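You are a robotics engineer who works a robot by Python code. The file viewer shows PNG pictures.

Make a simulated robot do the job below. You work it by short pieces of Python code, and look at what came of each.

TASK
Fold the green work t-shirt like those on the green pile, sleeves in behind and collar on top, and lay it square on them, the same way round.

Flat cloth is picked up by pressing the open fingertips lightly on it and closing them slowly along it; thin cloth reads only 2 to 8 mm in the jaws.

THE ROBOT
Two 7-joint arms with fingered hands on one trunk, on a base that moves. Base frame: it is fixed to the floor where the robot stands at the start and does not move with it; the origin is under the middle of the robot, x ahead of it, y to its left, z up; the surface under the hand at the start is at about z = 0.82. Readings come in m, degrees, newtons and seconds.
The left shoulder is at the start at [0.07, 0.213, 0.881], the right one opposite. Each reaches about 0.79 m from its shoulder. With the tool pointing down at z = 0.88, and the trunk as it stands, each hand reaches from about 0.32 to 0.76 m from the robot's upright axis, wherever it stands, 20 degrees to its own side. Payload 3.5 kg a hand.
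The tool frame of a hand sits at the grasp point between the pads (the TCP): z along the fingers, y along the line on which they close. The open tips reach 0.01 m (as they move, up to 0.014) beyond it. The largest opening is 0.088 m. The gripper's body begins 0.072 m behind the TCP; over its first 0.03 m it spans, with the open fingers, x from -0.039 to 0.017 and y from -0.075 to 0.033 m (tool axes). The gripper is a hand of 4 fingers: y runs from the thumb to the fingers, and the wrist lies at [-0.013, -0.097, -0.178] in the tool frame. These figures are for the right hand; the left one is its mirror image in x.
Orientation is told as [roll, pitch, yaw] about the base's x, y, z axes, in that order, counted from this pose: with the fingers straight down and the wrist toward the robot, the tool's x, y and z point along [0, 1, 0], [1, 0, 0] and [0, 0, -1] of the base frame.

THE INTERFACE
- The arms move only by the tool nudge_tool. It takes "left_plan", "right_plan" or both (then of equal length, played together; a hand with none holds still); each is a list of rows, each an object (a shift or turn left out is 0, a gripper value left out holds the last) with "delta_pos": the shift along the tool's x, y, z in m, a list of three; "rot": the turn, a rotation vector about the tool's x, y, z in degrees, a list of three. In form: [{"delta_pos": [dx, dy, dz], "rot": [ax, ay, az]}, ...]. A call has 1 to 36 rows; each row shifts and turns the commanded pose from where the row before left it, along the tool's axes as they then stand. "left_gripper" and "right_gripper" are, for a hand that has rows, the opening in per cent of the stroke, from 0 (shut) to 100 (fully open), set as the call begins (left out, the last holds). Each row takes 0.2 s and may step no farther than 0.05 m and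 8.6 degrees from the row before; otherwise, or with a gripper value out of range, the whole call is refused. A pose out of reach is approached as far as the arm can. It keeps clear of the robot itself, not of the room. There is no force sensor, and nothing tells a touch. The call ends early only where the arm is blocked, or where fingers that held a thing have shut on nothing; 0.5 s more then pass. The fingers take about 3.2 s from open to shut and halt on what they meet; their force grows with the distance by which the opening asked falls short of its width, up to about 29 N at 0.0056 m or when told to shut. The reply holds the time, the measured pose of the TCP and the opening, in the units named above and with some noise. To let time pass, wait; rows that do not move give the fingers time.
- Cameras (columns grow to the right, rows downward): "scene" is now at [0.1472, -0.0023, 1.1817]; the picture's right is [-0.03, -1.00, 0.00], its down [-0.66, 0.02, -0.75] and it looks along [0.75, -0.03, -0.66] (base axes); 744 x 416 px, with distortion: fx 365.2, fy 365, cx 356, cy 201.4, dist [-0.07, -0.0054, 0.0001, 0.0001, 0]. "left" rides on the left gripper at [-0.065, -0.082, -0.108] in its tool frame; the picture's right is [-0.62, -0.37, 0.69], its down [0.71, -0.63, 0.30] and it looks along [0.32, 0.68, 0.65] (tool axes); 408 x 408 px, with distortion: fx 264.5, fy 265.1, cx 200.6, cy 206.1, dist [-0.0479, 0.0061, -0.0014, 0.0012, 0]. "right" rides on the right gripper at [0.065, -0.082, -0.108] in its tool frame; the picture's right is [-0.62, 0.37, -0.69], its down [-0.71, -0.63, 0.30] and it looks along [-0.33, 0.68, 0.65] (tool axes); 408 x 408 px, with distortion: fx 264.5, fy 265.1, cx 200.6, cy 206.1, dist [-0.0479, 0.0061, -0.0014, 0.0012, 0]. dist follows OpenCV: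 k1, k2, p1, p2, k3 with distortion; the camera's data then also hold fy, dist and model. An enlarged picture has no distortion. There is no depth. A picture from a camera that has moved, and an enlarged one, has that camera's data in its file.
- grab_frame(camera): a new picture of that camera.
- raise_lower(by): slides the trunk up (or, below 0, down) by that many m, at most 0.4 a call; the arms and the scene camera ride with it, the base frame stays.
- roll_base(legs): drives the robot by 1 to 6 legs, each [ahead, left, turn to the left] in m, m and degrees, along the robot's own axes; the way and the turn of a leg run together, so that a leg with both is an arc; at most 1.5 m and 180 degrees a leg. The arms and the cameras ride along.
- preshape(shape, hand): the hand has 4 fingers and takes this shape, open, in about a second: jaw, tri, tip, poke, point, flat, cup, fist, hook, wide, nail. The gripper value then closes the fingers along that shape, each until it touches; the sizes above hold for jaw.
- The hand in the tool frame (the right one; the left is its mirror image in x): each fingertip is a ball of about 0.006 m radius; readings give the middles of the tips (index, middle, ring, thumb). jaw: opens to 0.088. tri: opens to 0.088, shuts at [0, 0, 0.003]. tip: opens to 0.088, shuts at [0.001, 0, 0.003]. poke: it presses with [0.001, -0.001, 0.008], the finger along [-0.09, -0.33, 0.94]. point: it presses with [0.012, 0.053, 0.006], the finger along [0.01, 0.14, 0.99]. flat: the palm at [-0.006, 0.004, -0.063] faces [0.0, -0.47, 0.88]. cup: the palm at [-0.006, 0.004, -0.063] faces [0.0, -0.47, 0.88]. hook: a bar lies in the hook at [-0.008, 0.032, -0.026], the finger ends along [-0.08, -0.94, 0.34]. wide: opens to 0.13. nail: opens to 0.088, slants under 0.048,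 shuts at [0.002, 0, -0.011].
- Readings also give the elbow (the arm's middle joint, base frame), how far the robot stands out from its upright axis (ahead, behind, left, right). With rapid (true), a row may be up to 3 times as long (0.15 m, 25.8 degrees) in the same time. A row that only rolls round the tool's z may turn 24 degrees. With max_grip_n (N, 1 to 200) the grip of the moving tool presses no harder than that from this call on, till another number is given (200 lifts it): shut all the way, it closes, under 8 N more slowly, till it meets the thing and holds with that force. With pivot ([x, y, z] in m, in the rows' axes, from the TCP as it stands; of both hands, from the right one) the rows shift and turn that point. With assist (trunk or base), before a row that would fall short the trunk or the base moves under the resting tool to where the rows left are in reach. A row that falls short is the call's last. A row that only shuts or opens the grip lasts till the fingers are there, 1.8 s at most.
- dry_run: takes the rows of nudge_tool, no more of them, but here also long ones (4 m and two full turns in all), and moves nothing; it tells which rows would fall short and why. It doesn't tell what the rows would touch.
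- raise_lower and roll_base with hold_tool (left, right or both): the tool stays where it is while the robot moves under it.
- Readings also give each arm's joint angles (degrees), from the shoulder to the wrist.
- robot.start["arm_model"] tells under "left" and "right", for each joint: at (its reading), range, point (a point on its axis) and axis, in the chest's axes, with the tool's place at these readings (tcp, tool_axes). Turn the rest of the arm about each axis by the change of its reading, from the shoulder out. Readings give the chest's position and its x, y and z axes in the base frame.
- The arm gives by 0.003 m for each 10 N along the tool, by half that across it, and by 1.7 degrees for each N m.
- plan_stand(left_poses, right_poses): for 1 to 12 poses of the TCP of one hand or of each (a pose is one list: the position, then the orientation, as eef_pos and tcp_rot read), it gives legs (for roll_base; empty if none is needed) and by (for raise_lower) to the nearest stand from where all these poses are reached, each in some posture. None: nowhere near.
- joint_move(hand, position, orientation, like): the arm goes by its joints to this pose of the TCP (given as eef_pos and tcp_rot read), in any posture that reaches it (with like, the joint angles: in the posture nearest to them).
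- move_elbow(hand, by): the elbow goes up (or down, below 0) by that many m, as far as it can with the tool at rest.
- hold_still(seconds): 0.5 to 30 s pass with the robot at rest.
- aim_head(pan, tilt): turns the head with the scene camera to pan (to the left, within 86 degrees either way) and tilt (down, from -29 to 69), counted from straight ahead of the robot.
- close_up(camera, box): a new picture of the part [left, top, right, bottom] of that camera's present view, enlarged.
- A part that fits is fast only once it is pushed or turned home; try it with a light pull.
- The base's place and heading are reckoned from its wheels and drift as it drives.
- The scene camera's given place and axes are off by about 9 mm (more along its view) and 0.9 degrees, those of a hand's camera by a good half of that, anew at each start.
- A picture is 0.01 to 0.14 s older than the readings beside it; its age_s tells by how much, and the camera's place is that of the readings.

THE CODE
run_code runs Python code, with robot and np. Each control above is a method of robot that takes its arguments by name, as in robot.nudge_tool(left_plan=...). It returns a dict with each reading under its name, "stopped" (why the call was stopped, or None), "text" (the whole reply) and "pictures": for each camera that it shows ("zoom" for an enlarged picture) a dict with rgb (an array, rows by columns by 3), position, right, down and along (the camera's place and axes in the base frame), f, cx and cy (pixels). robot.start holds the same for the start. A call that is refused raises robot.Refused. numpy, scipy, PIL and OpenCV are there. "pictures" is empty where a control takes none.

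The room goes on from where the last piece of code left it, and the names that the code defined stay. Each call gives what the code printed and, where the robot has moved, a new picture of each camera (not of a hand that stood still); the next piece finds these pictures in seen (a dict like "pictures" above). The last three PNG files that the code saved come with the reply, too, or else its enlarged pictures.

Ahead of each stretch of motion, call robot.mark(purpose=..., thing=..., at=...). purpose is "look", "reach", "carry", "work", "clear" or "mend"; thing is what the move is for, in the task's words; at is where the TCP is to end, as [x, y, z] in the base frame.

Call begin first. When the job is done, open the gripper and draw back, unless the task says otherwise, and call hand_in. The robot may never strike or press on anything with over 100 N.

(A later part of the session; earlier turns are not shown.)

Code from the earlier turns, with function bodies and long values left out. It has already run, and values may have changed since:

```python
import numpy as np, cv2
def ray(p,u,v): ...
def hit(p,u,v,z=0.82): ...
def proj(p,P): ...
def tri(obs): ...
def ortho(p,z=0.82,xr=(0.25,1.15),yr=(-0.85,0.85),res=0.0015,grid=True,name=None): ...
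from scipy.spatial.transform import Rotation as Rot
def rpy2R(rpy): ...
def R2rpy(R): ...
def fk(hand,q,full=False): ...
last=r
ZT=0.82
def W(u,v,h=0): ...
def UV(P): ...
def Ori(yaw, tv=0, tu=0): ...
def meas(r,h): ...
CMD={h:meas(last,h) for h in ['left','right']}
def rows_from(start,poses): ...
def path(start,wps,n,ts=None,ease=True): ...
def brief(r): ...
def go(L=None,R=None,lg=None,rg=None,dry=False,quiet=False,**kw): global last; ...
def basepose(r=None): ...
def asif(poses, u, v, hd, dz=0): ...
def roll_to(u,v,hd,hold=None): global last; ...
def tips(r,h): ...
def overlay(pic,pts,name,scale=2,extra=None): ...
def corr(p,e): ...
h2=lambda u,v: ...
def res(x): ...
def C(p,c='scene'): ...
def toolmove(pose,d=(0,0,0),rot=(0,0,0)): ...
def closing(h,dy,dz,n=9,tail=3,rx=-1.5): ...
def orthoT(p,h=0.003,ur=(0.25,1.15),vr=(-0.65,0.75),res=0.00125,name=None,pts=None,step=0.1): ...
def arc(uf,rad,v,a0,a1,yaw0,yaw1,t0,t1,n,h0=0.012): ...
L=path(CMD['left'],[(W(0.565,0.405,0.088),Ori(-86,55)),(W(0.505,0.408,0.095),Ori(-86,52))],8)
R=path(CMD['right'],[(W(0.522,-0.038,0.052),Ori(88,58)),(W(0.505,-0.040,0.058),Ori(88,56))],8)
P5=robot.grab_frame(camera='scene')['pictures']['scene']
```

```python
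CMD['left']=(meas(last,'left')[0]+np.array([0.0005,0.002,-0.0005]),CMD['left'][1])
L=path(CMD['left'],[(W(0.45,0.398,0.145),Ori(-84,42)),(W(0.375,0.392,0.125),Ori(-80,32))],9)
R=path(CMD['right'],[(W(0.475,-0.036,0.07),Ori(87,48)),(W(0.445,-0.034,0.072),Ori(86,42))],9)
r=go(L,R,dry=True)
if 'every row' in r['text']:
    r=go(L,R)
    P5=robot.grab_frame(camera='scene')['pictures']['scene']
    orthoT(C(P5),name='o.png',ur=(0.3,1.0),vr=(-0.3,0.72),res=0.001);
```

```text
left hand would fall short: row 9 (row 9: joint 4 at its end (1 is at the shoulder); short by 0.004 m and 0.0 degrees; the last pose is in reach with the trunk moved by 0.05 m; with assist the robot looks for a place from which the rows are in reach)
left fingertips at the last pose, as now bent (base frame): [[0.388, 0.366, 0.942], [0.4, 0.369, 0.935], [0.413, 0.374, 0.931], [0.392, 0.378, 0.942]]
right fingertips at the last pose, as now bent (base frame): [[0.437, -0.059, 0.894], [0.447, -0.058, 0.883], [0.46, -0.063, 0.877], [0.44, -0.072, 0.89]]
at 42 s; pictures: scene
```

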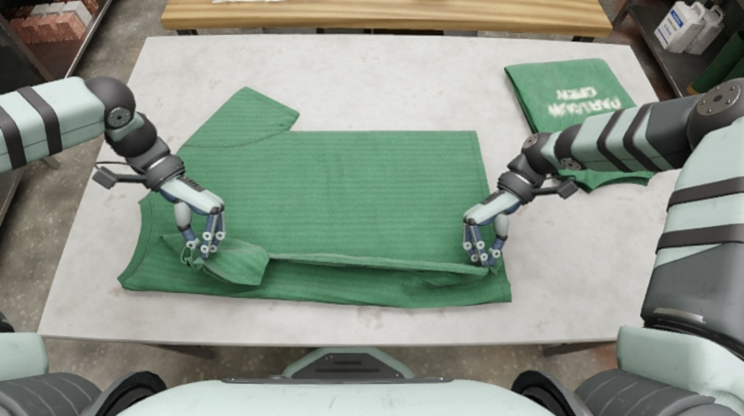

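```python
L=path(CMD['left'],[(W(0.45,0.398,0.145),Ori(-85,45)),(W(0.382,0.392,0.125),Ori(-84,38))],9)
r=go(L,R,dry=True)
if 'every row' in r['text']:
    r=go(L,R)
    P5=robot.grab_frame(camera='scene')['pictures']['scene']
    orthoT(C(P5),name='o.png',ur=(0.3,1.0),vr=(-0.3,0.72),res=0.001);
```

```text
every row is in reach
left fingertips at the last pose, as now bent (base frame): [[0.395, 0.365, 0.943], [0.406, 0.368, 0.935], [0.419, 0.372, 0.929], [0.399, 0.378, 0.942]]
right fingertips at the last pose, as now bent (base frame): [[0.437, -0.059, 0.894], [0.447, -0.058, 0.883], [0.46, -0.063, 0.877], [0.44, -0.072, 0.89]]
t 44.6 stopped None base [0.2033, 0.1774, -3.1] chest z 1.1801
left uvh [0.3802 0.3896 0.1237] err mm [-1.9 -2.3 -1.3] ang 0.72 open 0.0 q [107.6, 78.7, 61.6, 138.1, 59.3, -38.0, -97.3]
right uvh [ 0.4456 -0.0356  0.0723] err mm [ 0.5 -1.7  0.3] ang 0.13 open 0.0 q [124.9, 37.4, 2.3, 115.7, -0.1, -51.4, -92.5]
at 45 s; pictures: scene, right, left, o.png
```

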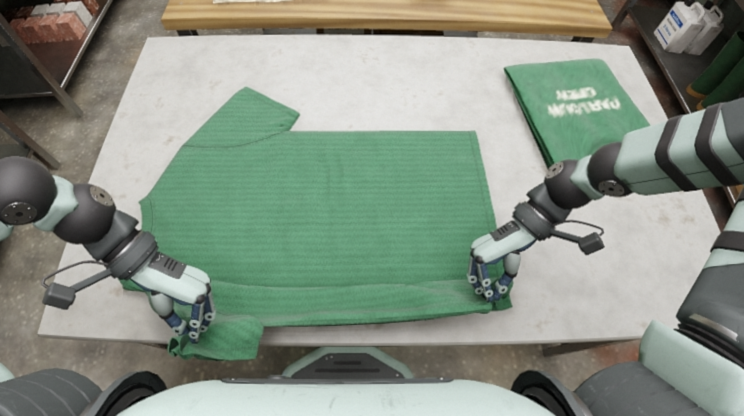

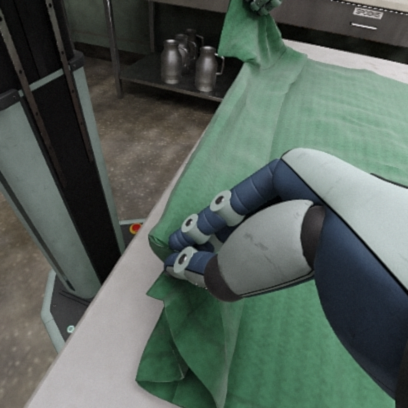

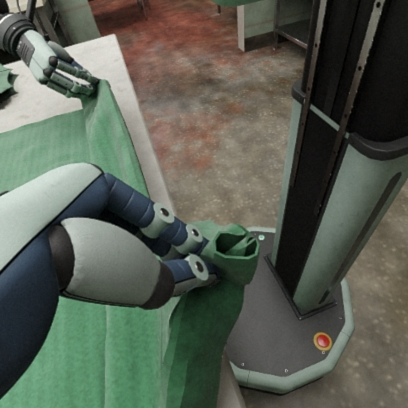

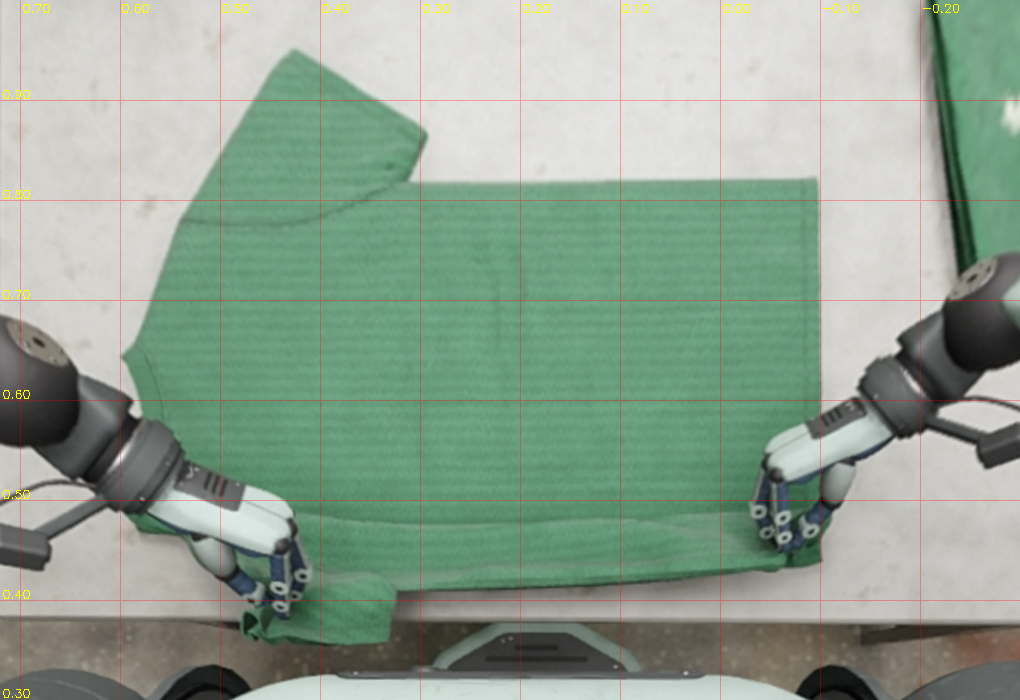

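```python
robot.close_up(camera='scene',box=[100,240,330,370])
robot.close_up(camera='right',box=[170,0,370,200])
robot.close_up(camera='right',box=[100,240,268,408]);
```

```text
at 45 s; pictures: 058_zoom.png, 059_zoom.png, 060_zoom.png
```

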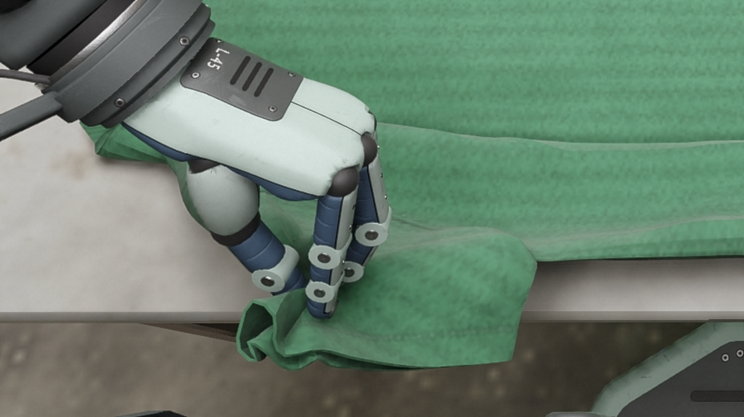

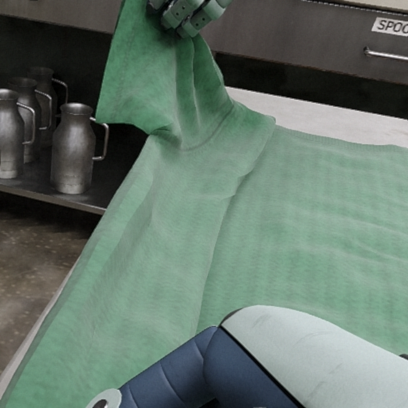

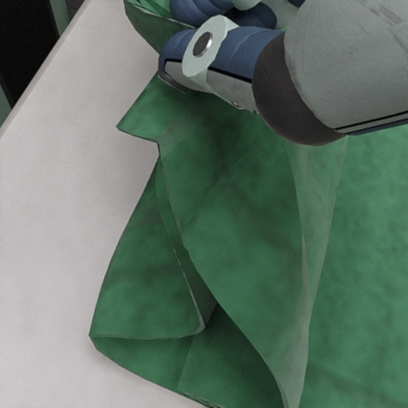

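```python
L=path(CMD['left'],[(W(0.335,0.392,0.118),Ori(-86,48)),(W(0.322,0.392,0.098),Ori(-86,50))],7)
R=path(CMD['right'],[(W(0.395,-0.034,0.074),Ori(86,42)),(W(0.382,-0.034,0.064),Ori(86,42))],7)
r=go(L,R,dry=True)
if 'every row' in r['text']:
    r=go(L,R)
    P5=robot.grab_frame(camera='scene')['pictures']['scene']
    orthoT(C(P5),name='o.png',ur=(0.3,1.0),vr=(-0.3,0.72),res=0.001);
```

```text
every row is in reach
left fingertips at the last pose, as now bent (base frame): [[0.335, 0.369, 0.917], [0.344, 0.371, 0.906], [0.356, 0.375, 0.898], [0.339, 0.381, 0.914]]
right fingertips at the last pose, as now bent (base frame): [[0.374, -0.055, 0.886], [0.384, -0.055, 0.875], [0.397, -0.06, 0.869], [0.377, -0.068, 0.882]]
t 46.3 stopped None base [0.2033, 0.1774, -3.1] chest z 1.1801
left uvh [0.3213 0.3908 0.0957] err mm [-0.8 -1.2 -2.3] ang 1.12 open 0.0 q [99.6, 77.6, 53.8, 137.8, 56.9, -36.8, -100.5]
right uvh [ 0.3821 -0.0352  0.0642] err mm [ 0.  -1.2  0.2] ang 0.08 open 0.0 q [126.9, 39.0, -4.7, 126.9, 0.4, -41.8, -98.9]
at 47 s; pictures: scene, right, left, o.png
```

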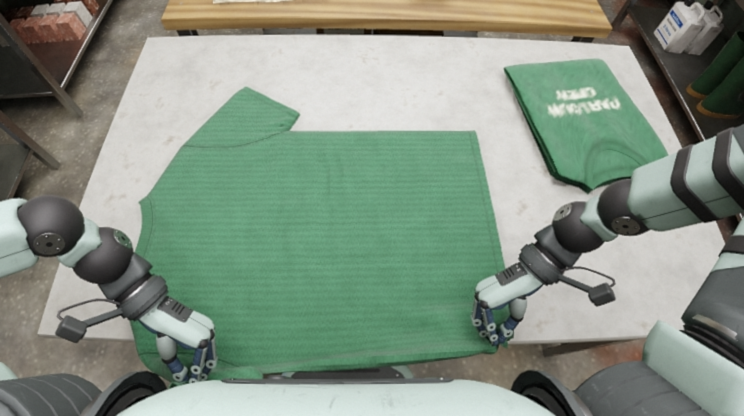

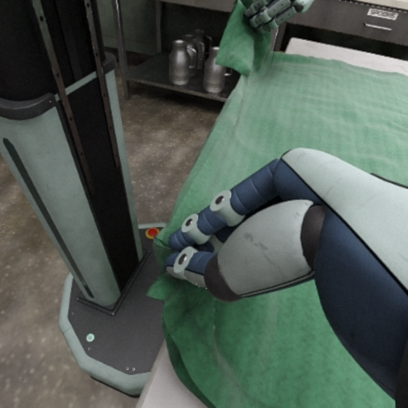

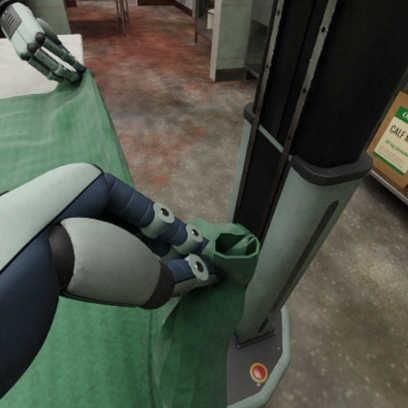

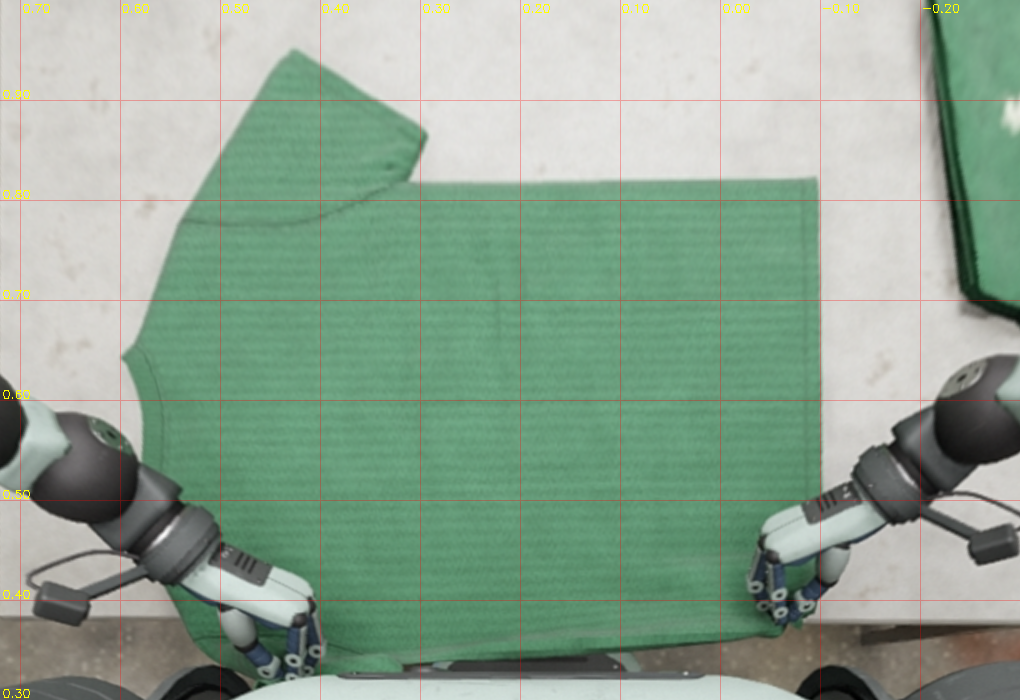

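```python
robot.mark(purpose="work",thing="green work t-shirt: fold the near side with its sleeve in",at=list(W(0.545,0.392,0.04)))
L=path(CMD['left'],[(W(0.375,0.392,0.128),Ori(-86,48)),(W(0.435,0.392,0.137),Ori(-86,50)),(W(0.505,0.392,0.108),Ori(-87,54)),(W(0.545,0.392,0.042),Ori(-88,58))],16)
R=path(CMD['right'],[(W(0.410,-0.034,0.083),Ori(86,44)),(W(0.442,-0.035,0.088),Ori(87,48)),(W(0.490,-0.036,0.074),Ori(88,54)),(W(0.520,-0.037,0.036),Ori(88,60))],16)
r=go(L,R,dry=True)
if 'every row' in r['text']:
    r=go(L,R)
    P5=robot.grab_frame(camera='scene')['pictures']['scene']
    orthoT(C(P5),name='o.png',ur=(0.3,1.0),vr=(-0.3,0.72),res=0.001);
```

```text
every row is in reach
left fingertips at the last pose, as now bent (base frame): [[0.559, 0.356, 0.865], [0.566, 0.358, 0.853], [0.577, 0.361, 0.843], [0.563, 0.368, 0.861]]
right fingertips at the last pose, as now bent (base frame): [[0.512, -0.066, 0.86], [0.519, -0.065, 0.847], [0.529, -0.069, 0.837], [0.515, -0.079, 0.855]]
t 50.9 stopped None base [0.2033, 0.1774, -3.1] chest z 1.1791
left uvh [0.5454 0.3891 0.0427] err mm [ 0.2 -2.9  0.7] ang 1.03 open 0.0 q [90.7, 28.9, 43.2, 67.8, 56.8, -79.2, -121.9]
right uvh [ 0.5208 -0.0395  0.0367] err mm [ 0.6 -2.5  0.7] ang 0.32 open 0.0 q [97.4, 31.9, 19.4, 78.3, -3.7, -81.0, -78.2]
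at 51 s; pictures: scene, right, left, o.png
```

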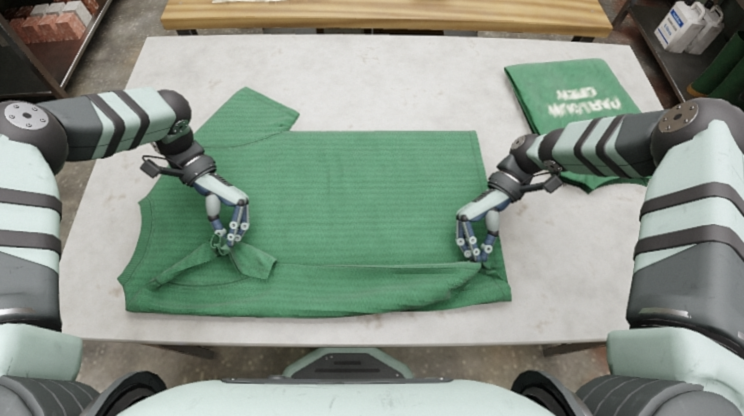

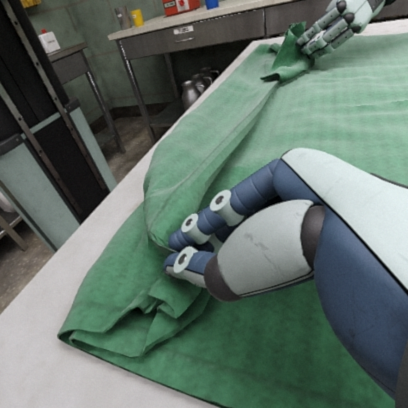

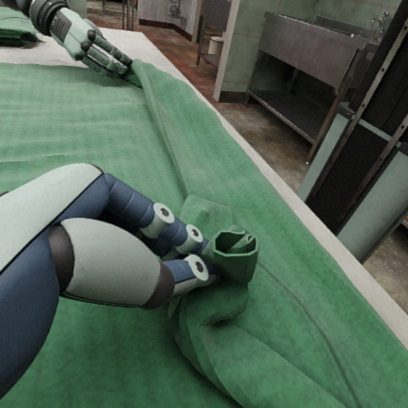

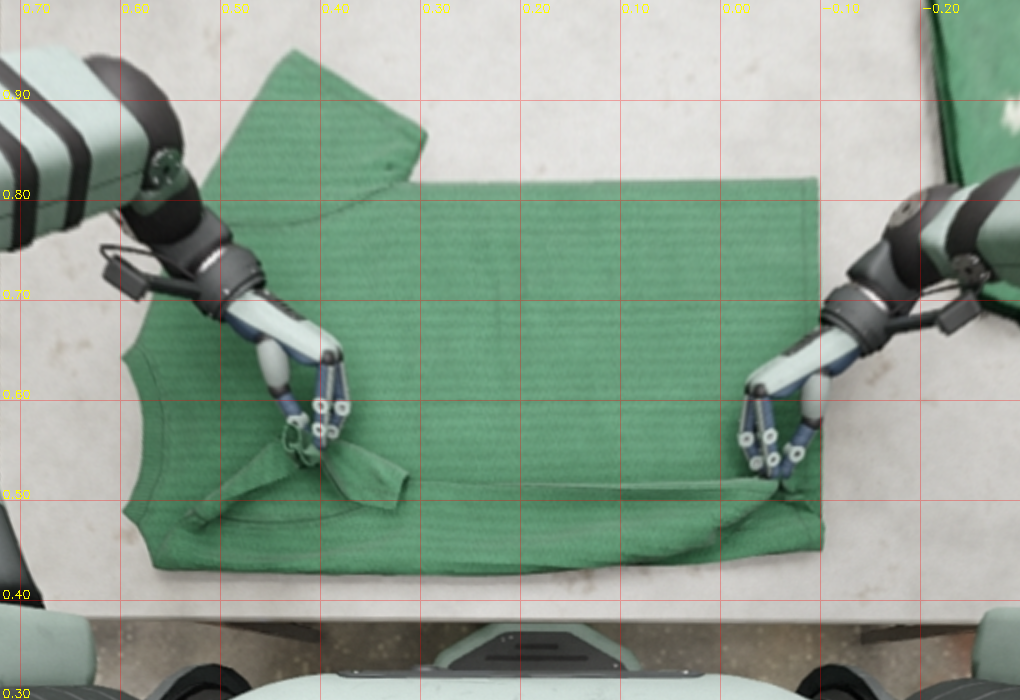

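```python
L=path(CMD['left'],[(W(0.566,0.394,0.036),Ori(-88,58))],3)
R=path(CMD['right'],[(W(0.528,-0.042,0.033),Ori(88,60))],3)
r=go(L,R,quiet=True)
robot.mark(purpose="clear",thing="green work t-shirt: near side",at=list(W(0.63,0.39,0.09)))
L=path(CMD['left'],[(W(0.568,0.394,0.036),Ori(-88,58)),(W(0.595,0.394,0.040),Ori(-86,50)),(W(0.64,0.394,0.09),Ori(-78,25))],14,ts=[0.3,0.65,1],ease=False)
R=path(CMD['right'],[(W(0.530,-0.044,0.033),Ori(88,60)),(W(0.558,-0.048,0.036),Ori(88,55)),(W(0.62,-0.052,0.09),Ori(85,25))],14,ts=[0.3,0.65,1],ease=False)
r=go(L,R,dry=True)
if 'every row' in r['text']:
    r=go(L,R,lg=45,rg=45)
    P5=robot.grab_frame(camera='scene')['pictures']['scene']
    orthoT(C(P5),name='o.png',ur=(0.3,1.0),vr=(-0.3,0.72),res=0.001);
```

```text
every row is in reach
left fingertips at the last pose, as now bent (base frame): [[0.654, 0.352, 0.91], [0.666, 0.356, 0.905], [0.68, 0.361, 0.902], [0.657, 0.364, 0.91]]
right fingertips at the last pose, as now bent (base frame): [[0.61, -0.087, 0.91], [0.623, -0.087, 0.903], [0.637, -0.092, 0.901], [0.614, -0.099, 0.908]]
t 56.1 stopped None base [0.2033, 0.1774, -3.1] chest z 1.1795
left uvh [0.6395 0.3903 0.0925] err mm [-0.6 -3.7  2.5] ang 0.84 open 0.0399 q [101.3, 44.3, 62.5, 82.6, 55.1, -46.7, -114.0]
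right uvh [ 0.6206 -0.0547  0.091 ] err mm [ 0.5 -2.7  1. ] ang 0.38 open 0.0401 q [120.1, 32.9, 10.6, 86.6, -8.7, -61.4, -87.0]
at 56 s; pictures: scene, right, left, o.png
```

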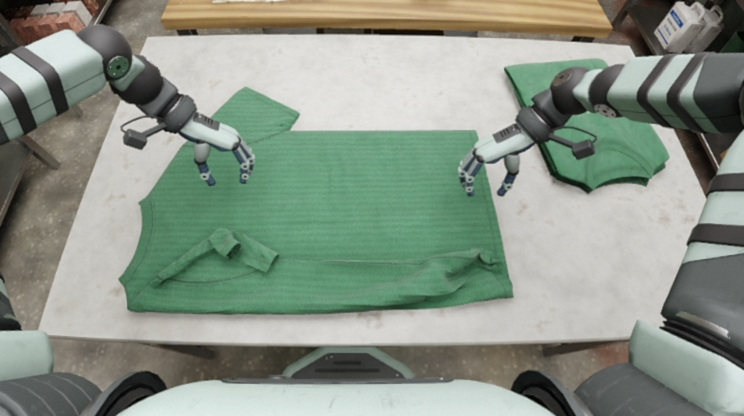

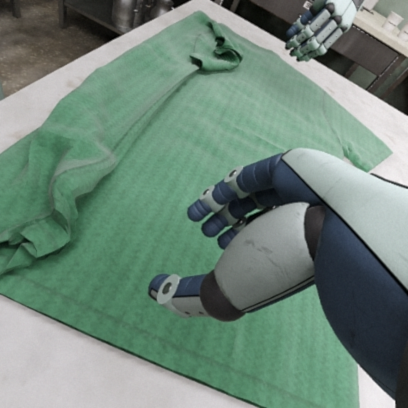

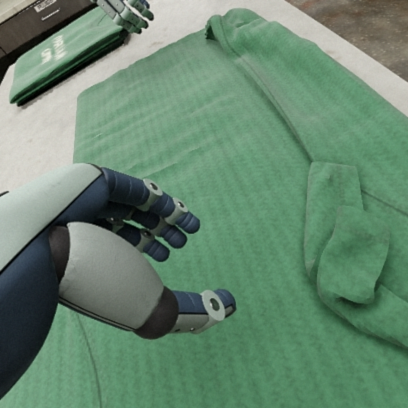

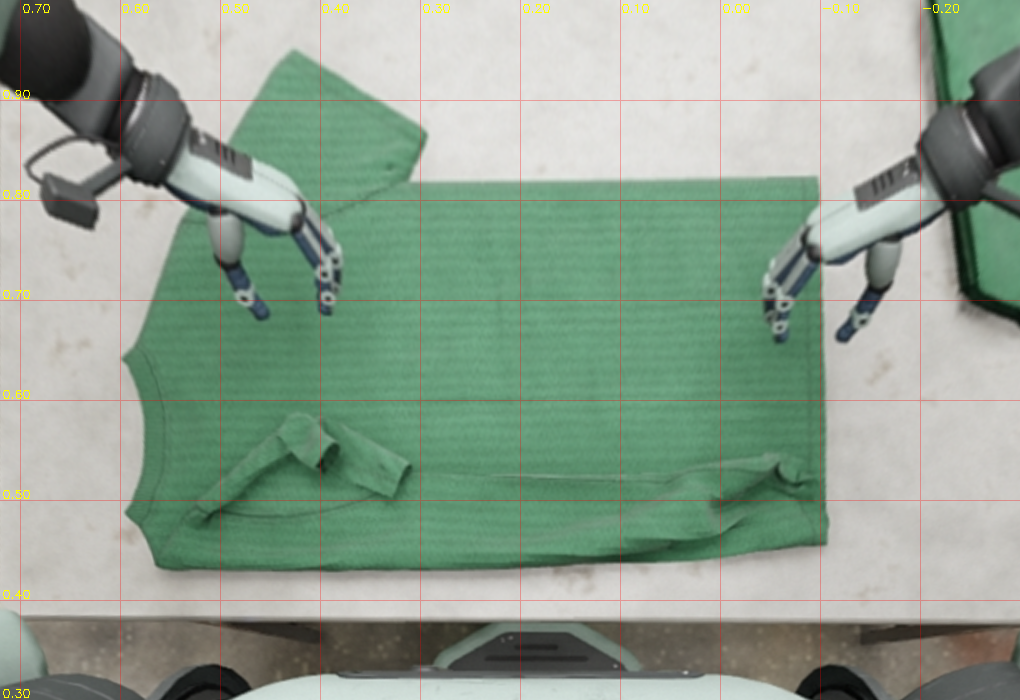

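```python
P6=dict(seen)
robot.close_up(camera='scene',box=[110,205,310,325])
robot.close_up(camera='scene',box=[350,220,530,325])
robot.close_up(camera='left',box=[258,150,408,360]);
print(UV(tri([(C(P6['scene']),221,229),(C(P6['left'],'left'),322,290)])[0]),tri([(C(P6['scene']),278,254),(C(P6['left'],'left'),312,162)]))
```

```text
[0.5771 0.4136 0.0234] (array([0.5458, 0.2782, 0.8398]), [0.00017864541386341376, 0.00017864541386335053])
at 56 s; pictures: 074_zoom.png, 075_zoom.png, 076_zoom.png
```

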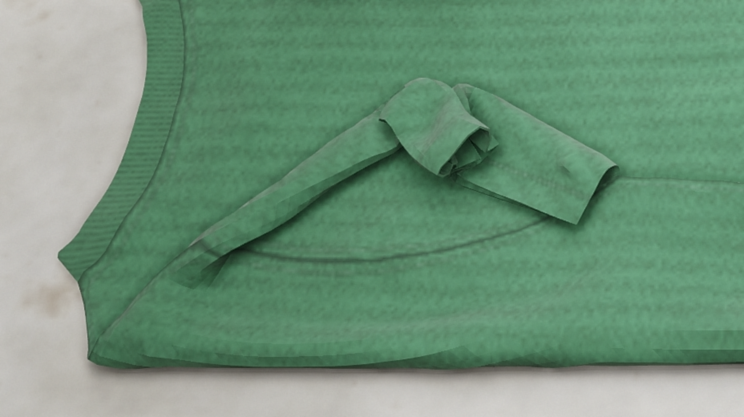

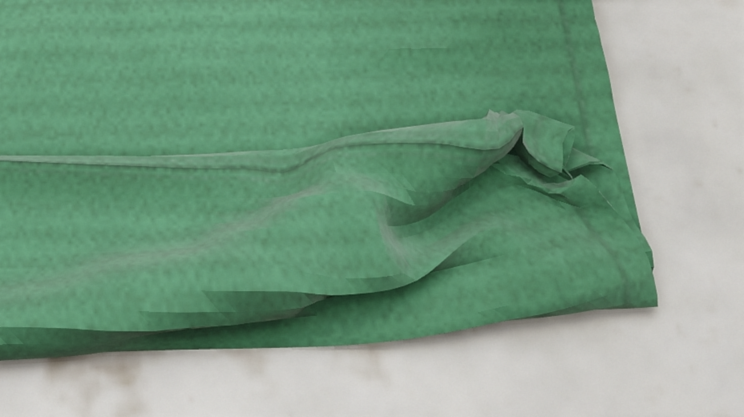

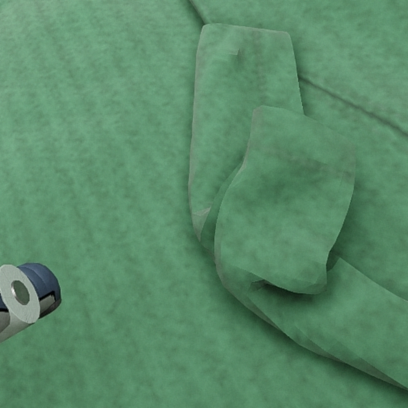

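```python
robot.mark(purpose="work",thing="green work t-shirt: smooth the folded-in sleeve and hem",at=list(W(0.65,0.395,0.02)))
def lev(R): return R@Rot.from_rotvec(np.radians([-1.5,0,0])).as_matrix()
CMD['left']=(CMD['left'][0]+np.array([0,-0.002,0.002]),CMD['left'][1])
L=path(CMD['left'],[(W(0.52,0.388,0.065),Ori(-85,10)),(W(0.476,0.386,0.032),lev(Ori(-88,3))),(W(0.484,0.386,0.0195),lev(Ori(-88,0))),(W(0.56,0.390,0.0195),lev(Ori(-88,0)))],18,ts=[0.3,0.5,0.62,1])
R=path(CMD['right'],[(W(0.51,-0.042,0.065),Ori(86,10)),(W(0.468,-0.036,0.036),lev(Ori(88,3))),(W(0.472,-0.036,0.023),lev(Ori(88,0))),(W(0.512,-0.046,0.023),lev(Ori(88,0)))],18,ts=[0.3,0.5,0.62,1])
r=go(L,R,dry=True)
if 'every row' in r['text']:
    r=go(L,R,lg=62,rg=60)
    P5=robot.grab_frame(camera='scene')['pictures']['scene']
    orthoT(C(P5),name='o.png',ur=(0.3,1.0),vr=(-0.3,0.72),res=0.001);
```

```text
every row is in reach
left fingertips at the last pose, as now bent (base frame): [[0.575, 0.333, 0.836], [0.589, 0.333, 0.836], [0.604, 0.332, 0.84], [0.581, 0.386, 0.835]]
right fingertips at the last pose, as now bent (base frame): [[0.506, -0.049, 0.841], [0.521, -0.05, 0.841], [0.534, -0.052, 0.844], [0.506, -0.102, 0.841]]
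t 60.2 stopped None base [0.2033, 0.1774, -3.1] chest z 1.1766
left uvh [0.5604 0.3888 0.0188] err mm [ 0.4 -1.3 -0.7] ang 0.78 open 0.053 q [95.4, 66.5, 58.4, 116.0, 35.3, -15.8, -130.0]
right uvh [ 0.5123 -0.0485  0.0233] err mm [ 0.2 -2.5  0.3] ang 0.31 open 0.0508 q [130.1, 44.0, -7.2, 123.7, -11.4, -18.6, -122.7]
at 61 s; pictures: scene, right, left, o.png
```

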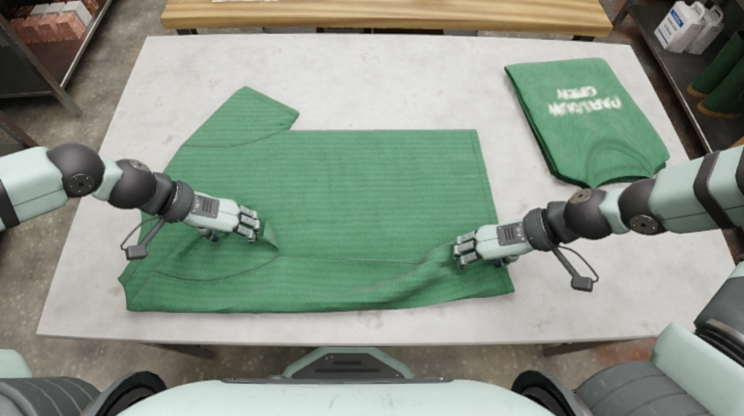

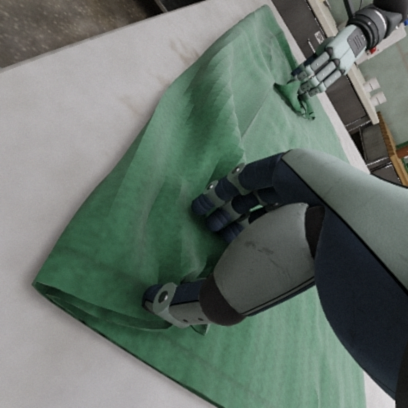

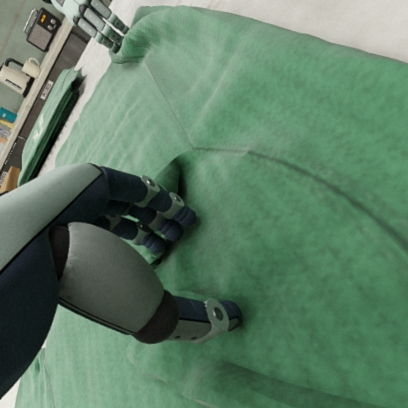

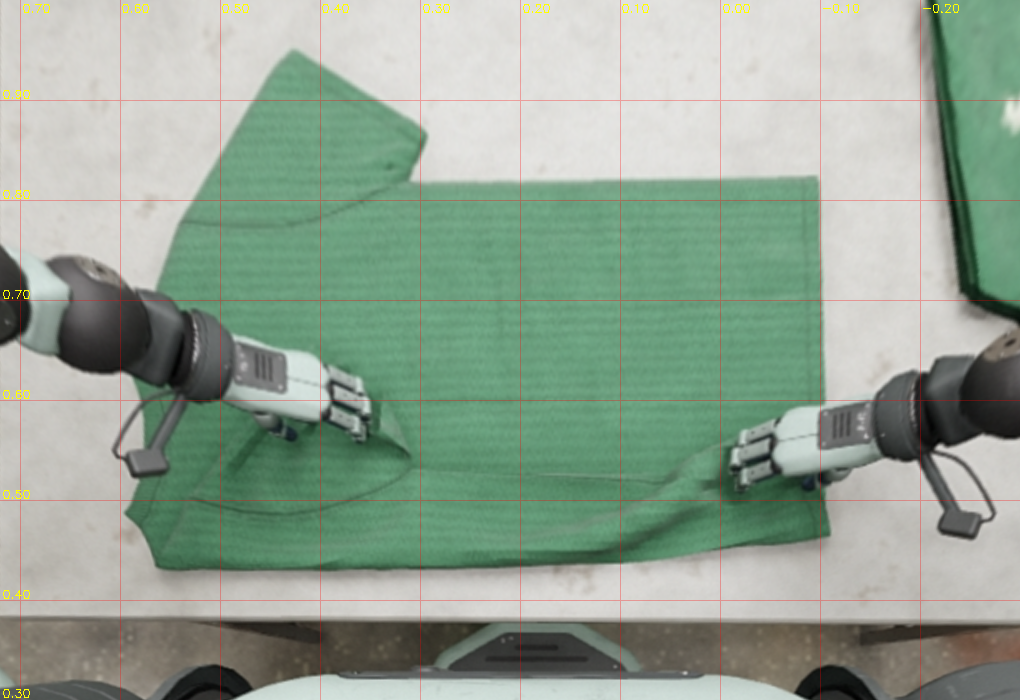

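```python
L=path(CMD['left'],[(W(0.665,0.396,0.0195),lev(Ori(-88,0))),(W(0.69,0.398,0.035),lev(Ori(-84,0)))],8,ts=[0.8,1],ease=False)
R=path(CMD['right'],[(W(0.522,-0.05,0.05),lev(Ori(84,0))),(W(0.62,-0.058,0.075),lev(Ori(50,0)))],8,ts=[0.35,1],ease=False)
r=go(L,R,lg=82,rg=40,quiet=True)
robot.mark(purpose="reach",thing="green work t-shirt: far sleeve and far hem corner",at=list(W(0.898,0.406,0.01)))
gL=(0.897,0.405); gR=(0.790,-0.067)
L=path(CMD['left'],[(W(0.78,0.402,0.07),lev(Ori(-55,0))),(W(*gL,0.035),lev(Ori(-25,0)))],11)
R=path(CMD['right'],[(W(*gR,0.035),lev(Ori(0,0)))],11)
r=go(L,R,dry=True)
if 'every row' in r['text']:
    r=go(L,R,lg=46,rg=40)
    P5=robot.grab_frame(camera='scene')['pictures']['scene']
    orthoT(C(P5),name='o.png',ur=(0.3,1.0),vr=(-0.3,0.72),res=0.001);
```

```text
every row is in reach
left fingertips at the last pose, as now bent (base frame): [[0.952, 0.33, 0.857], [0.959, 0.342, 0.857], [0.966, 0.355, 0.86], [0.879, 0.375, 0.854]]
right fingertips at the last pose, as now bent (base frame): [[0.81, -0.109, 0.853], [0.808, -0.124, 0.852], [0.808, -0.137, 0.856], [0.762, -0.111, 0.852]]
t 65.8 stopped None base [0.2033, 0.1774, -3.1] chest z 1.1792
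left uvh [0.8979 0.4016 0.0379] err mm [ 0.7 -3.4  2.9] ang 1.07 open 0.0411 q [85.0, 22.6, 70.5, 38.6, 31.7, -14.3, -86.4]
right uvh [ 0.7898 -0.0707  0.0355] err mm [-0.4 -3.6  0.5] ang 0.57 open 0.0347 q [113.2, 28.2, 23.1, 90.7, 15.8, 14.1, -28.5]
at 66 s; pictures: scene, right, left, o.png
```

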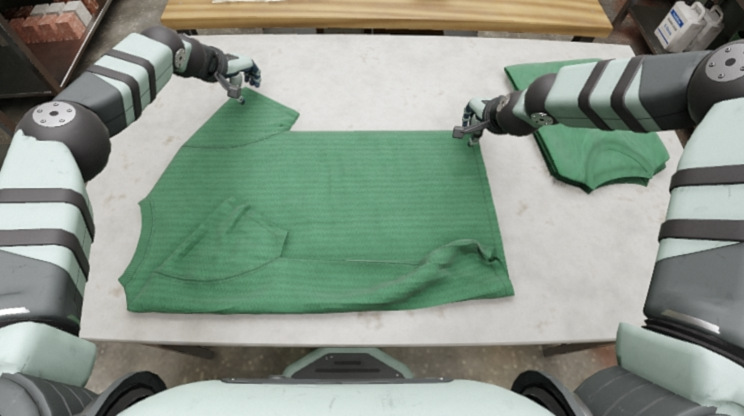

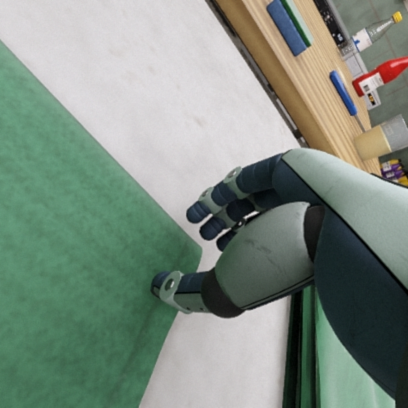

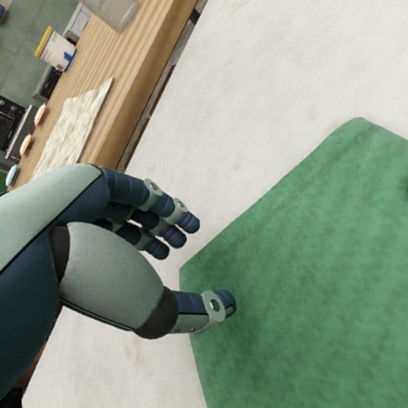

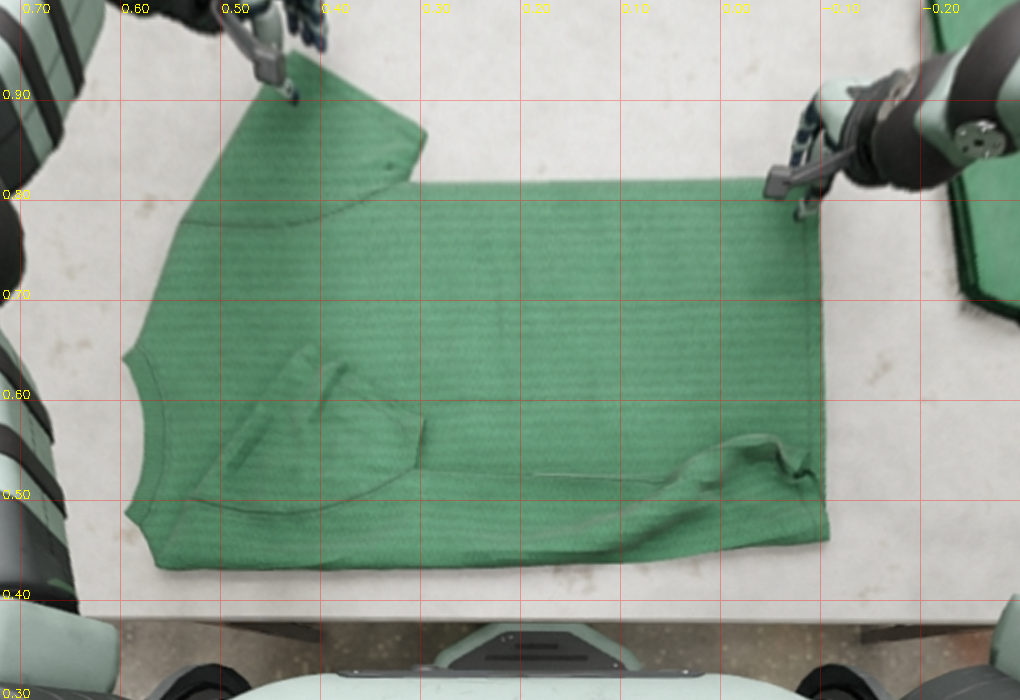

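```python
P7=dict(seen)
for h in ['left','right']:
    t=tips(last,h); g=t.copy(); g[:,2]=ZT+0.003
    overlay(C(P7[h],h),t,'ov_%s.png'%h,extra=g); print(h,[UV(x) for x in t], last[h+'_tcp_rot'], R2rpy(CMD[h][1]))
print(UV(hit(C(P7['right'],'right'),202,248,0.823)),UV(hit(C(P7['left'],'left'),180,270,0.823)),UV(hit(C(P7['left'],'left'),359,117,0.823)))
```

```text
left [array([0.9191, 0.3865, 0.0354]), array([0.9259, 0.3986, 0.0358]), array([0.9316, 0.4112, 0.0392]), array([0.8739, 0.413 , 0.0341])] [0.3, -2.4, -28.5] [ -0.   -1.5 -28. ]
right [array([ 0.814 , -0.066 ,  0.0331]), array([ 0.8132, -0.0807,  0.0316]), array([ 0.8138, -0.0933,  0.0362]), array([ 0.7663, -0.0698,  0.032 ])] [0.2, -1.3, -3.5] [-0.  -1.5 -3. ]
[ 0.8264 -0.1008  0.003 ] [0.9466 0.4256 0.003 ] [0.8623 0.2937 0.003 ]
at 66 s; pictures: ov_left.png, ov_right.png
```

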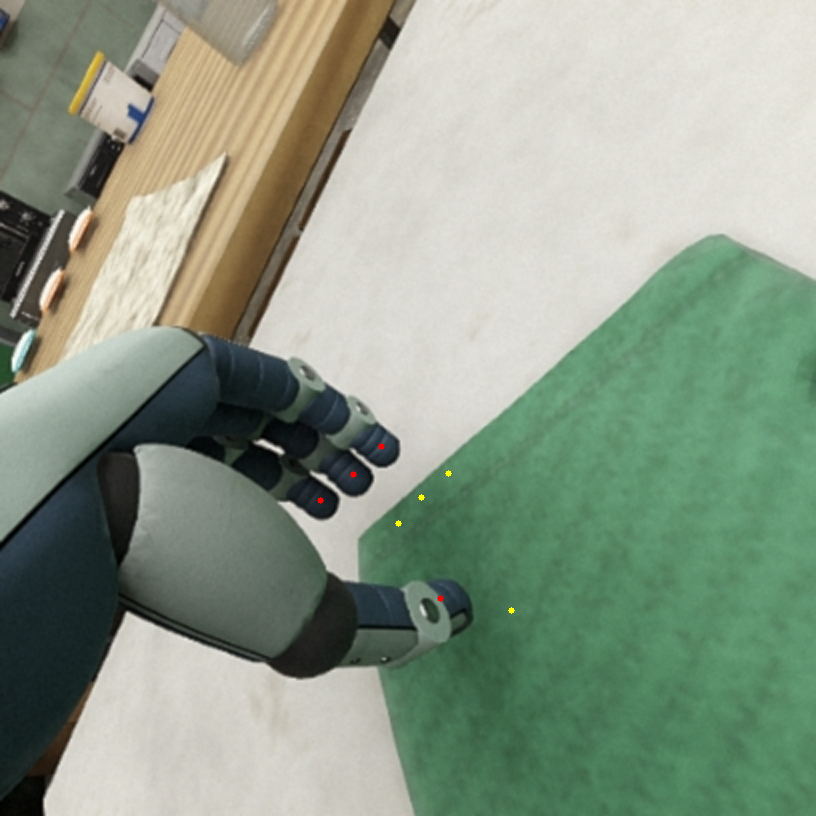

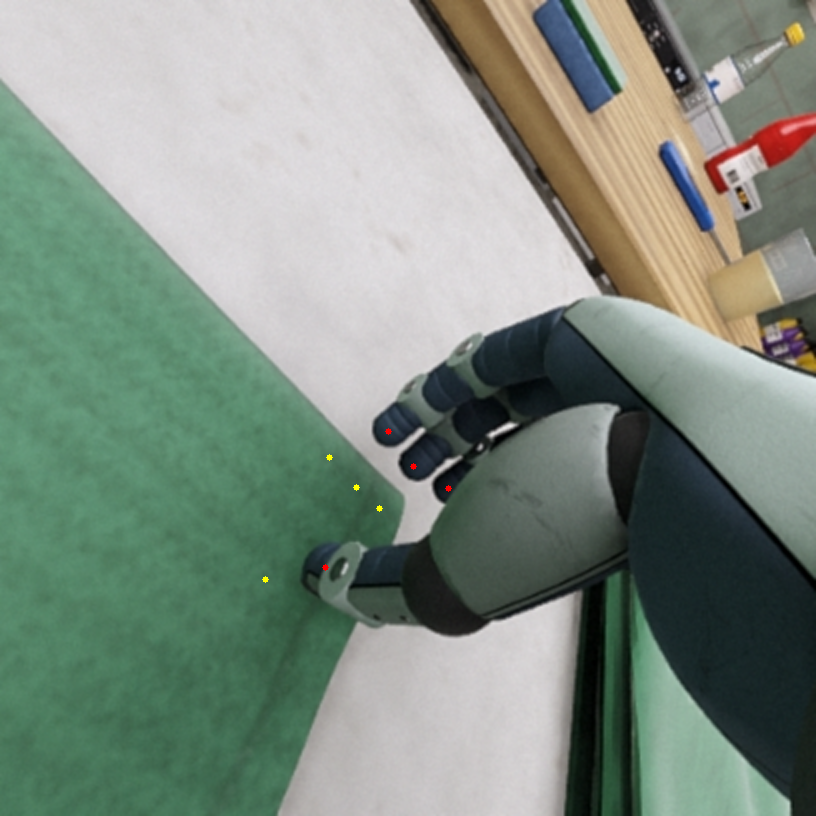

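```python
def sync(hs=('left','right')):
    for h in hs:
        p,R=meas(last,h); CMD[h]=(p-np.array([0,0,0.0004]),R)
sync()
L=path(CMD['left'],[(W(0.896,0.402,0.008),lev(Ori(-26,0)))],6)
R=path(CMD['right'],[(W(0.791,-0.069,0.010),lev(Ori(0,0)))],6)
r=go(L,R)
eL=meas(r,'left')[0][2]-CMD['left'][0][2]; eR=meas(r,'right')[0][2]-CMD['right'][0][2]
print(eL,eR)
if 0.0015<eL<0.007 and 0.0015<eR<0.007:
    r=go(closing('left',-0.017,0.003-eL,n=7,rx=0),closing('right',-0.015,0.003-eR,n=7,rx=0),lg=0,rg=0)
    print(r['left_fingertips'],r['right_fingertips'])
```

```text
t 67.5 stopped None base [0.2033, 0.1774, -3.1] chest z 1.1796
left uvh [0.8967 0.4024 0.0115] err mm [0.7 0.3 3.5] ang 0.51 open 0.041 q [81.3, 18.1, 67.9, 29.6, 29.2, -18.9, -86.3]
right uvh [ 0.7922 -0.0702  0.0142] err mm [ 1.1 -1.3  4.2] ang 0.17 open 0.0354 q [109.2, 27.0, 22.9, 87.4, 13.6, 14.8, -29.2]
0.0035000000000000586 0.0042000000000000925
t 69.9 stopped None base [0.2033, 0.1774, -3.1] chest z 1.1794
left uvh [0.8808 0.4098 0.0119] err mm [0.1 0.3 3.8] ang 0.1 open 0.0 q [82.8, 25.3, 69.7, 42.5, 29.4, -12.6, -86.3]
right uvh [ 0.7785 -0.0691  0.0146] err mm [ 2.5 -0.2  3.8] ang 0.41 open 0.0 q [110.6, 28.1, 22.2, 91.7, 13.3, 17.7, -29.2]
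[[-0.0058, 0.003, 0.0043], [0.0094, 0.0023, 0.004], [0.0225, -0.0009, 0.001], [-0.0003, -0.009, 0.0033]] [[0.0047, 0.0018, 0.0026], [-0.0096, 0.0023, 0.004], [-0.0234, -0.0021, -0.0002], [-0.0011, -0.0086, 0.0035]]
at 70 s; pictures: scene, right, left
```

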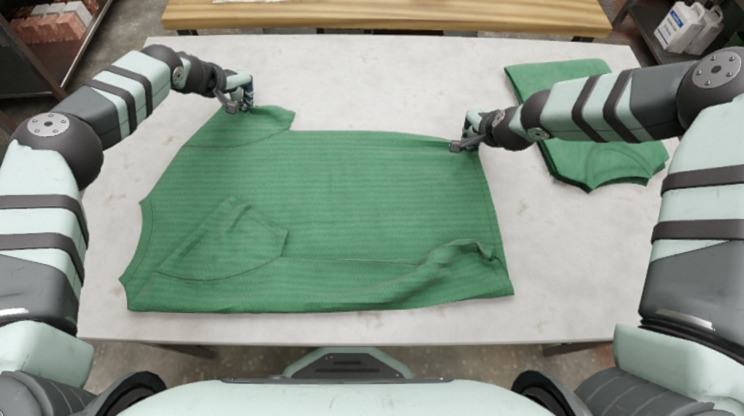

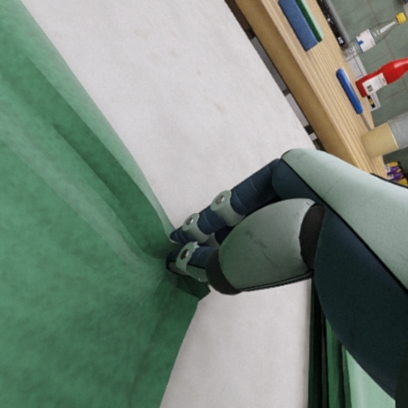

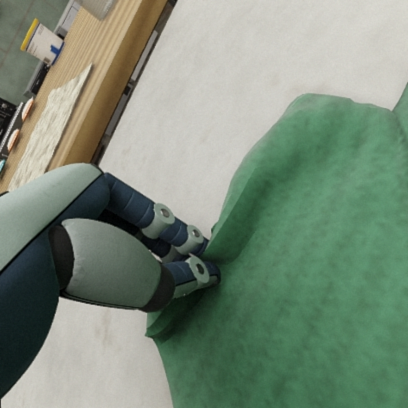

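```python
robot.mark(purpose="work",thing="green work t-shirt: fold the far side with its sleeve in",at=list(W(0.555,0.405,0.03)))
L=path(CMD['left'],[(W(0.868,0.409,0.06),Ori(-24,-3)),(W(0.80,0.407,0.135),Ori(-18,-8)),(W(0.703,0.405,0.168),Ori(-10,-10)),(W(0.66,0.405,0.158),Ori(-7,-10))],14,ts=[0.2,0.55,0.87,1])
R=path(CMD['right'],[(W(0.770,-0.069,0.036),Ori(0,-3)),(W(0.742,-0.068,0.064),Ori(0,-8)),(W(0.697,-0.068,0.076),Ori(0,-10)),(W(0.68,-0.068,0.073),Ori(0,-10))],14,ts=[0.2,0.55,0.87,1])
r=go(L,R,dry=True)
if 'every row' in r['text']:
    r=go(L,R)
    P5=robot.grab_frame(camera='scene')['pictures']['scene']
    orthoT(C(P5),name='o.png',ur=(0.3,1.0),vr=(-0.3,0.72),res=0.001);
```

```text
every row is in reach
left fingertips at the last pose, as now bent (base frame): [[0.683, 0.362, 0.977], [0.684, 0.378, 0.977], [0.683, 0.392, 0.979], [0.672, 0.37, 0.976]]
right fingertips at the last pose, as now bent (base frame): [[0.679, -0.099, 0.89], [0.677, -0.114, 0.889], [0.673, -0.127, 0.893], [0.668, -0.105, 0.888]]
t 73.5 stopped None base [0.2033, 0.1774, -3.1] chest z 1.1789
left uvh [0.6598 0.4045 0.1594] err mm [-0.2 -0.5  1.4] ang 0.35 open 0.0 q [103.4, 63.1, 80.9, 134.4, 66.1, 36.0, -32.1]
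right uvh [ 0.6812 -0.0686  0.0727] err mm [ 1.2 -0.7 -0.3] ang 0.23 open 0.0 q [128.3, 39.7, 13.6, 124.8, 10.4, 41.1, -34.4]
at 74 s; pictures: scene, right, left, o.png
```

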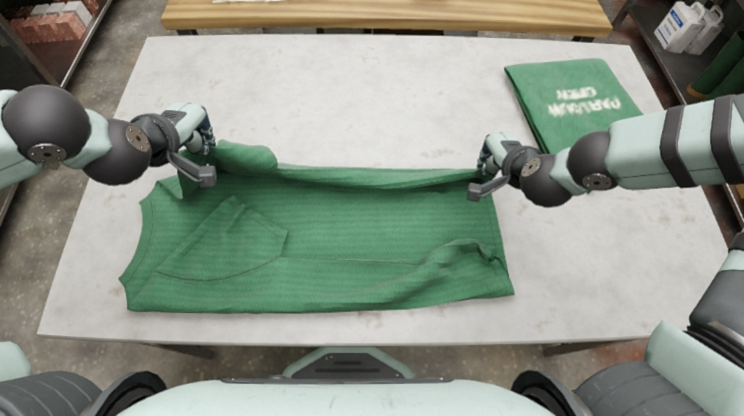

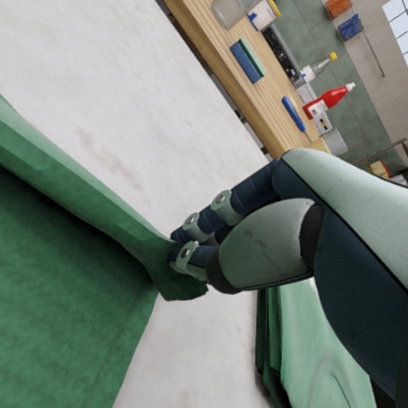

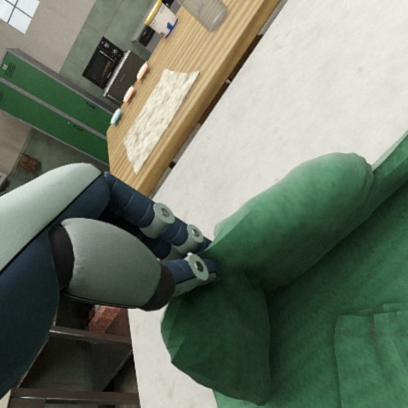

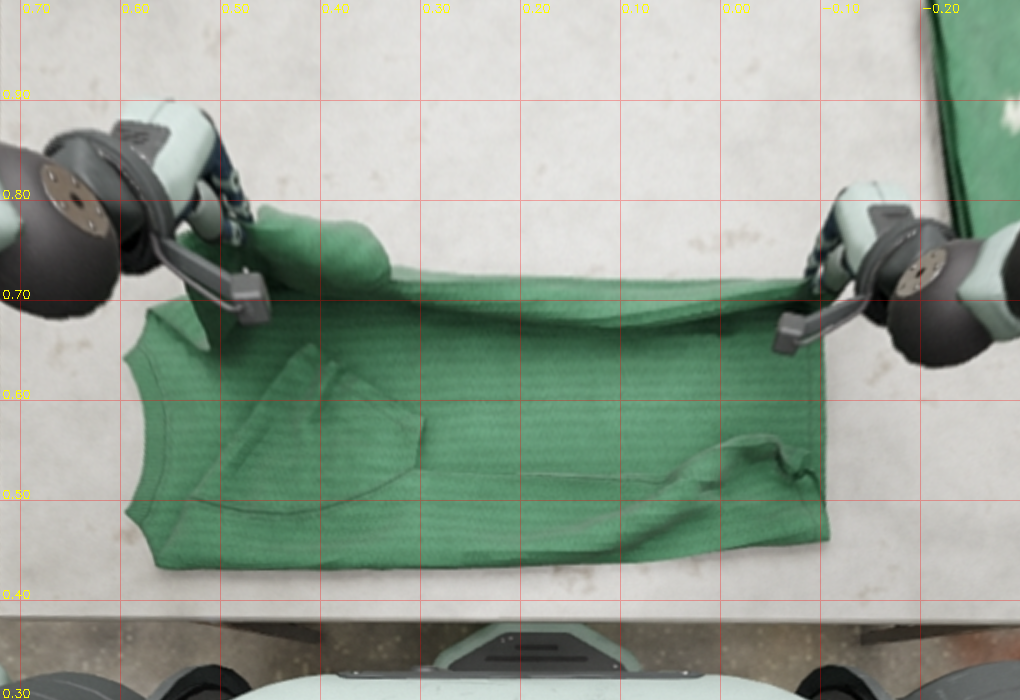

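```python
L=path(CMD['left'],[(W(0.605,0.405,0.115),Ori(-8,3)),(W(0.565,0.405,0.030),Ori(-8,10))],10)
R=path(CMD['right'],[(W(0.660,-0.068,0.057),Ori(0,0)),(W(0.648,-0.068,0.025),Ori(0,8))],10)
L2=path(L[-1],[(W(0.47,0.405,0.022),Ori(-15,14))],5)
R2=path(R[-1],[(W(0.59,-0.068,0.02),Ori(0,12))],5)
go(L+L2,R+R2,dry=True)
r=go(L,R,dry=True)
if 'every row' in r['text']:
    r=go(L,R)
    P5=robot.grab_frame(camera='scene')['pictures']['scene']
    orthoT(C(P5),name='o.png',ur=(0.3,1.0),vr=(-0.3,0.72),res=0.001);
```

```text
left hand would fall short: row 14, 15 (row 14: joint 4 at its end (1 is at the shoulder); short by 0.017 m and 1.0 degrees; the last pose is in reach with the trunk moved by 0.05 m; with assist the robot looks for a place from which the rows are in reach)
left fingertips at the last pose, as now bent (base frame): [[0.491, 0.372, 0.84], [0.492, 0.388, 0.841], [0.496, 0.401, 0.842], [0.483, 0.38, 0.843]]
right fingertips at the last pose, as now bent (base frame): [[0.588, -0.095, 0.835], [0.585, -0.11, 0.836], [0.583, -0.123, 0.84], [0.578, -0.101, 0.838]]
every row is in reach
left fingertips at the last pose, as now bent (base frame): [[0.587, 0.367, 0.848], [0.586, 0.384, 0.849], [0.588, 0.397, 0.851], [0.578, 0.374, 0.851]]
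right fingertips at the last pose, as now bent (base frame): [[0.646, -0.098, 0.841], [0.643, -0.113, 0.841], [0.641, -0.126, 0.845], [0.636, -0.104, 0.843]]
t 76.4 stopped None base [0.2033, 0.1774, -3.1] chest z 1.1794
left uvh [0.5643 0.4047 0.0313] err mm [-0.7 -0.3  1.3] ang 0.41 open 0.0 q [89.0, 63.0, 72.2, 134.4, 60.6, 36.0, -34.3]
right uvh [ 0.6491 -0.0691  0.0252] err mm [ 1.  -1.2  0.2] ang 0.43 open 0.0 q [123.2, 34.6, 16.1, 118.2, 19.9, 23.6, -25.8]
at 77 s; pictures: scene, right, left, o.png
```

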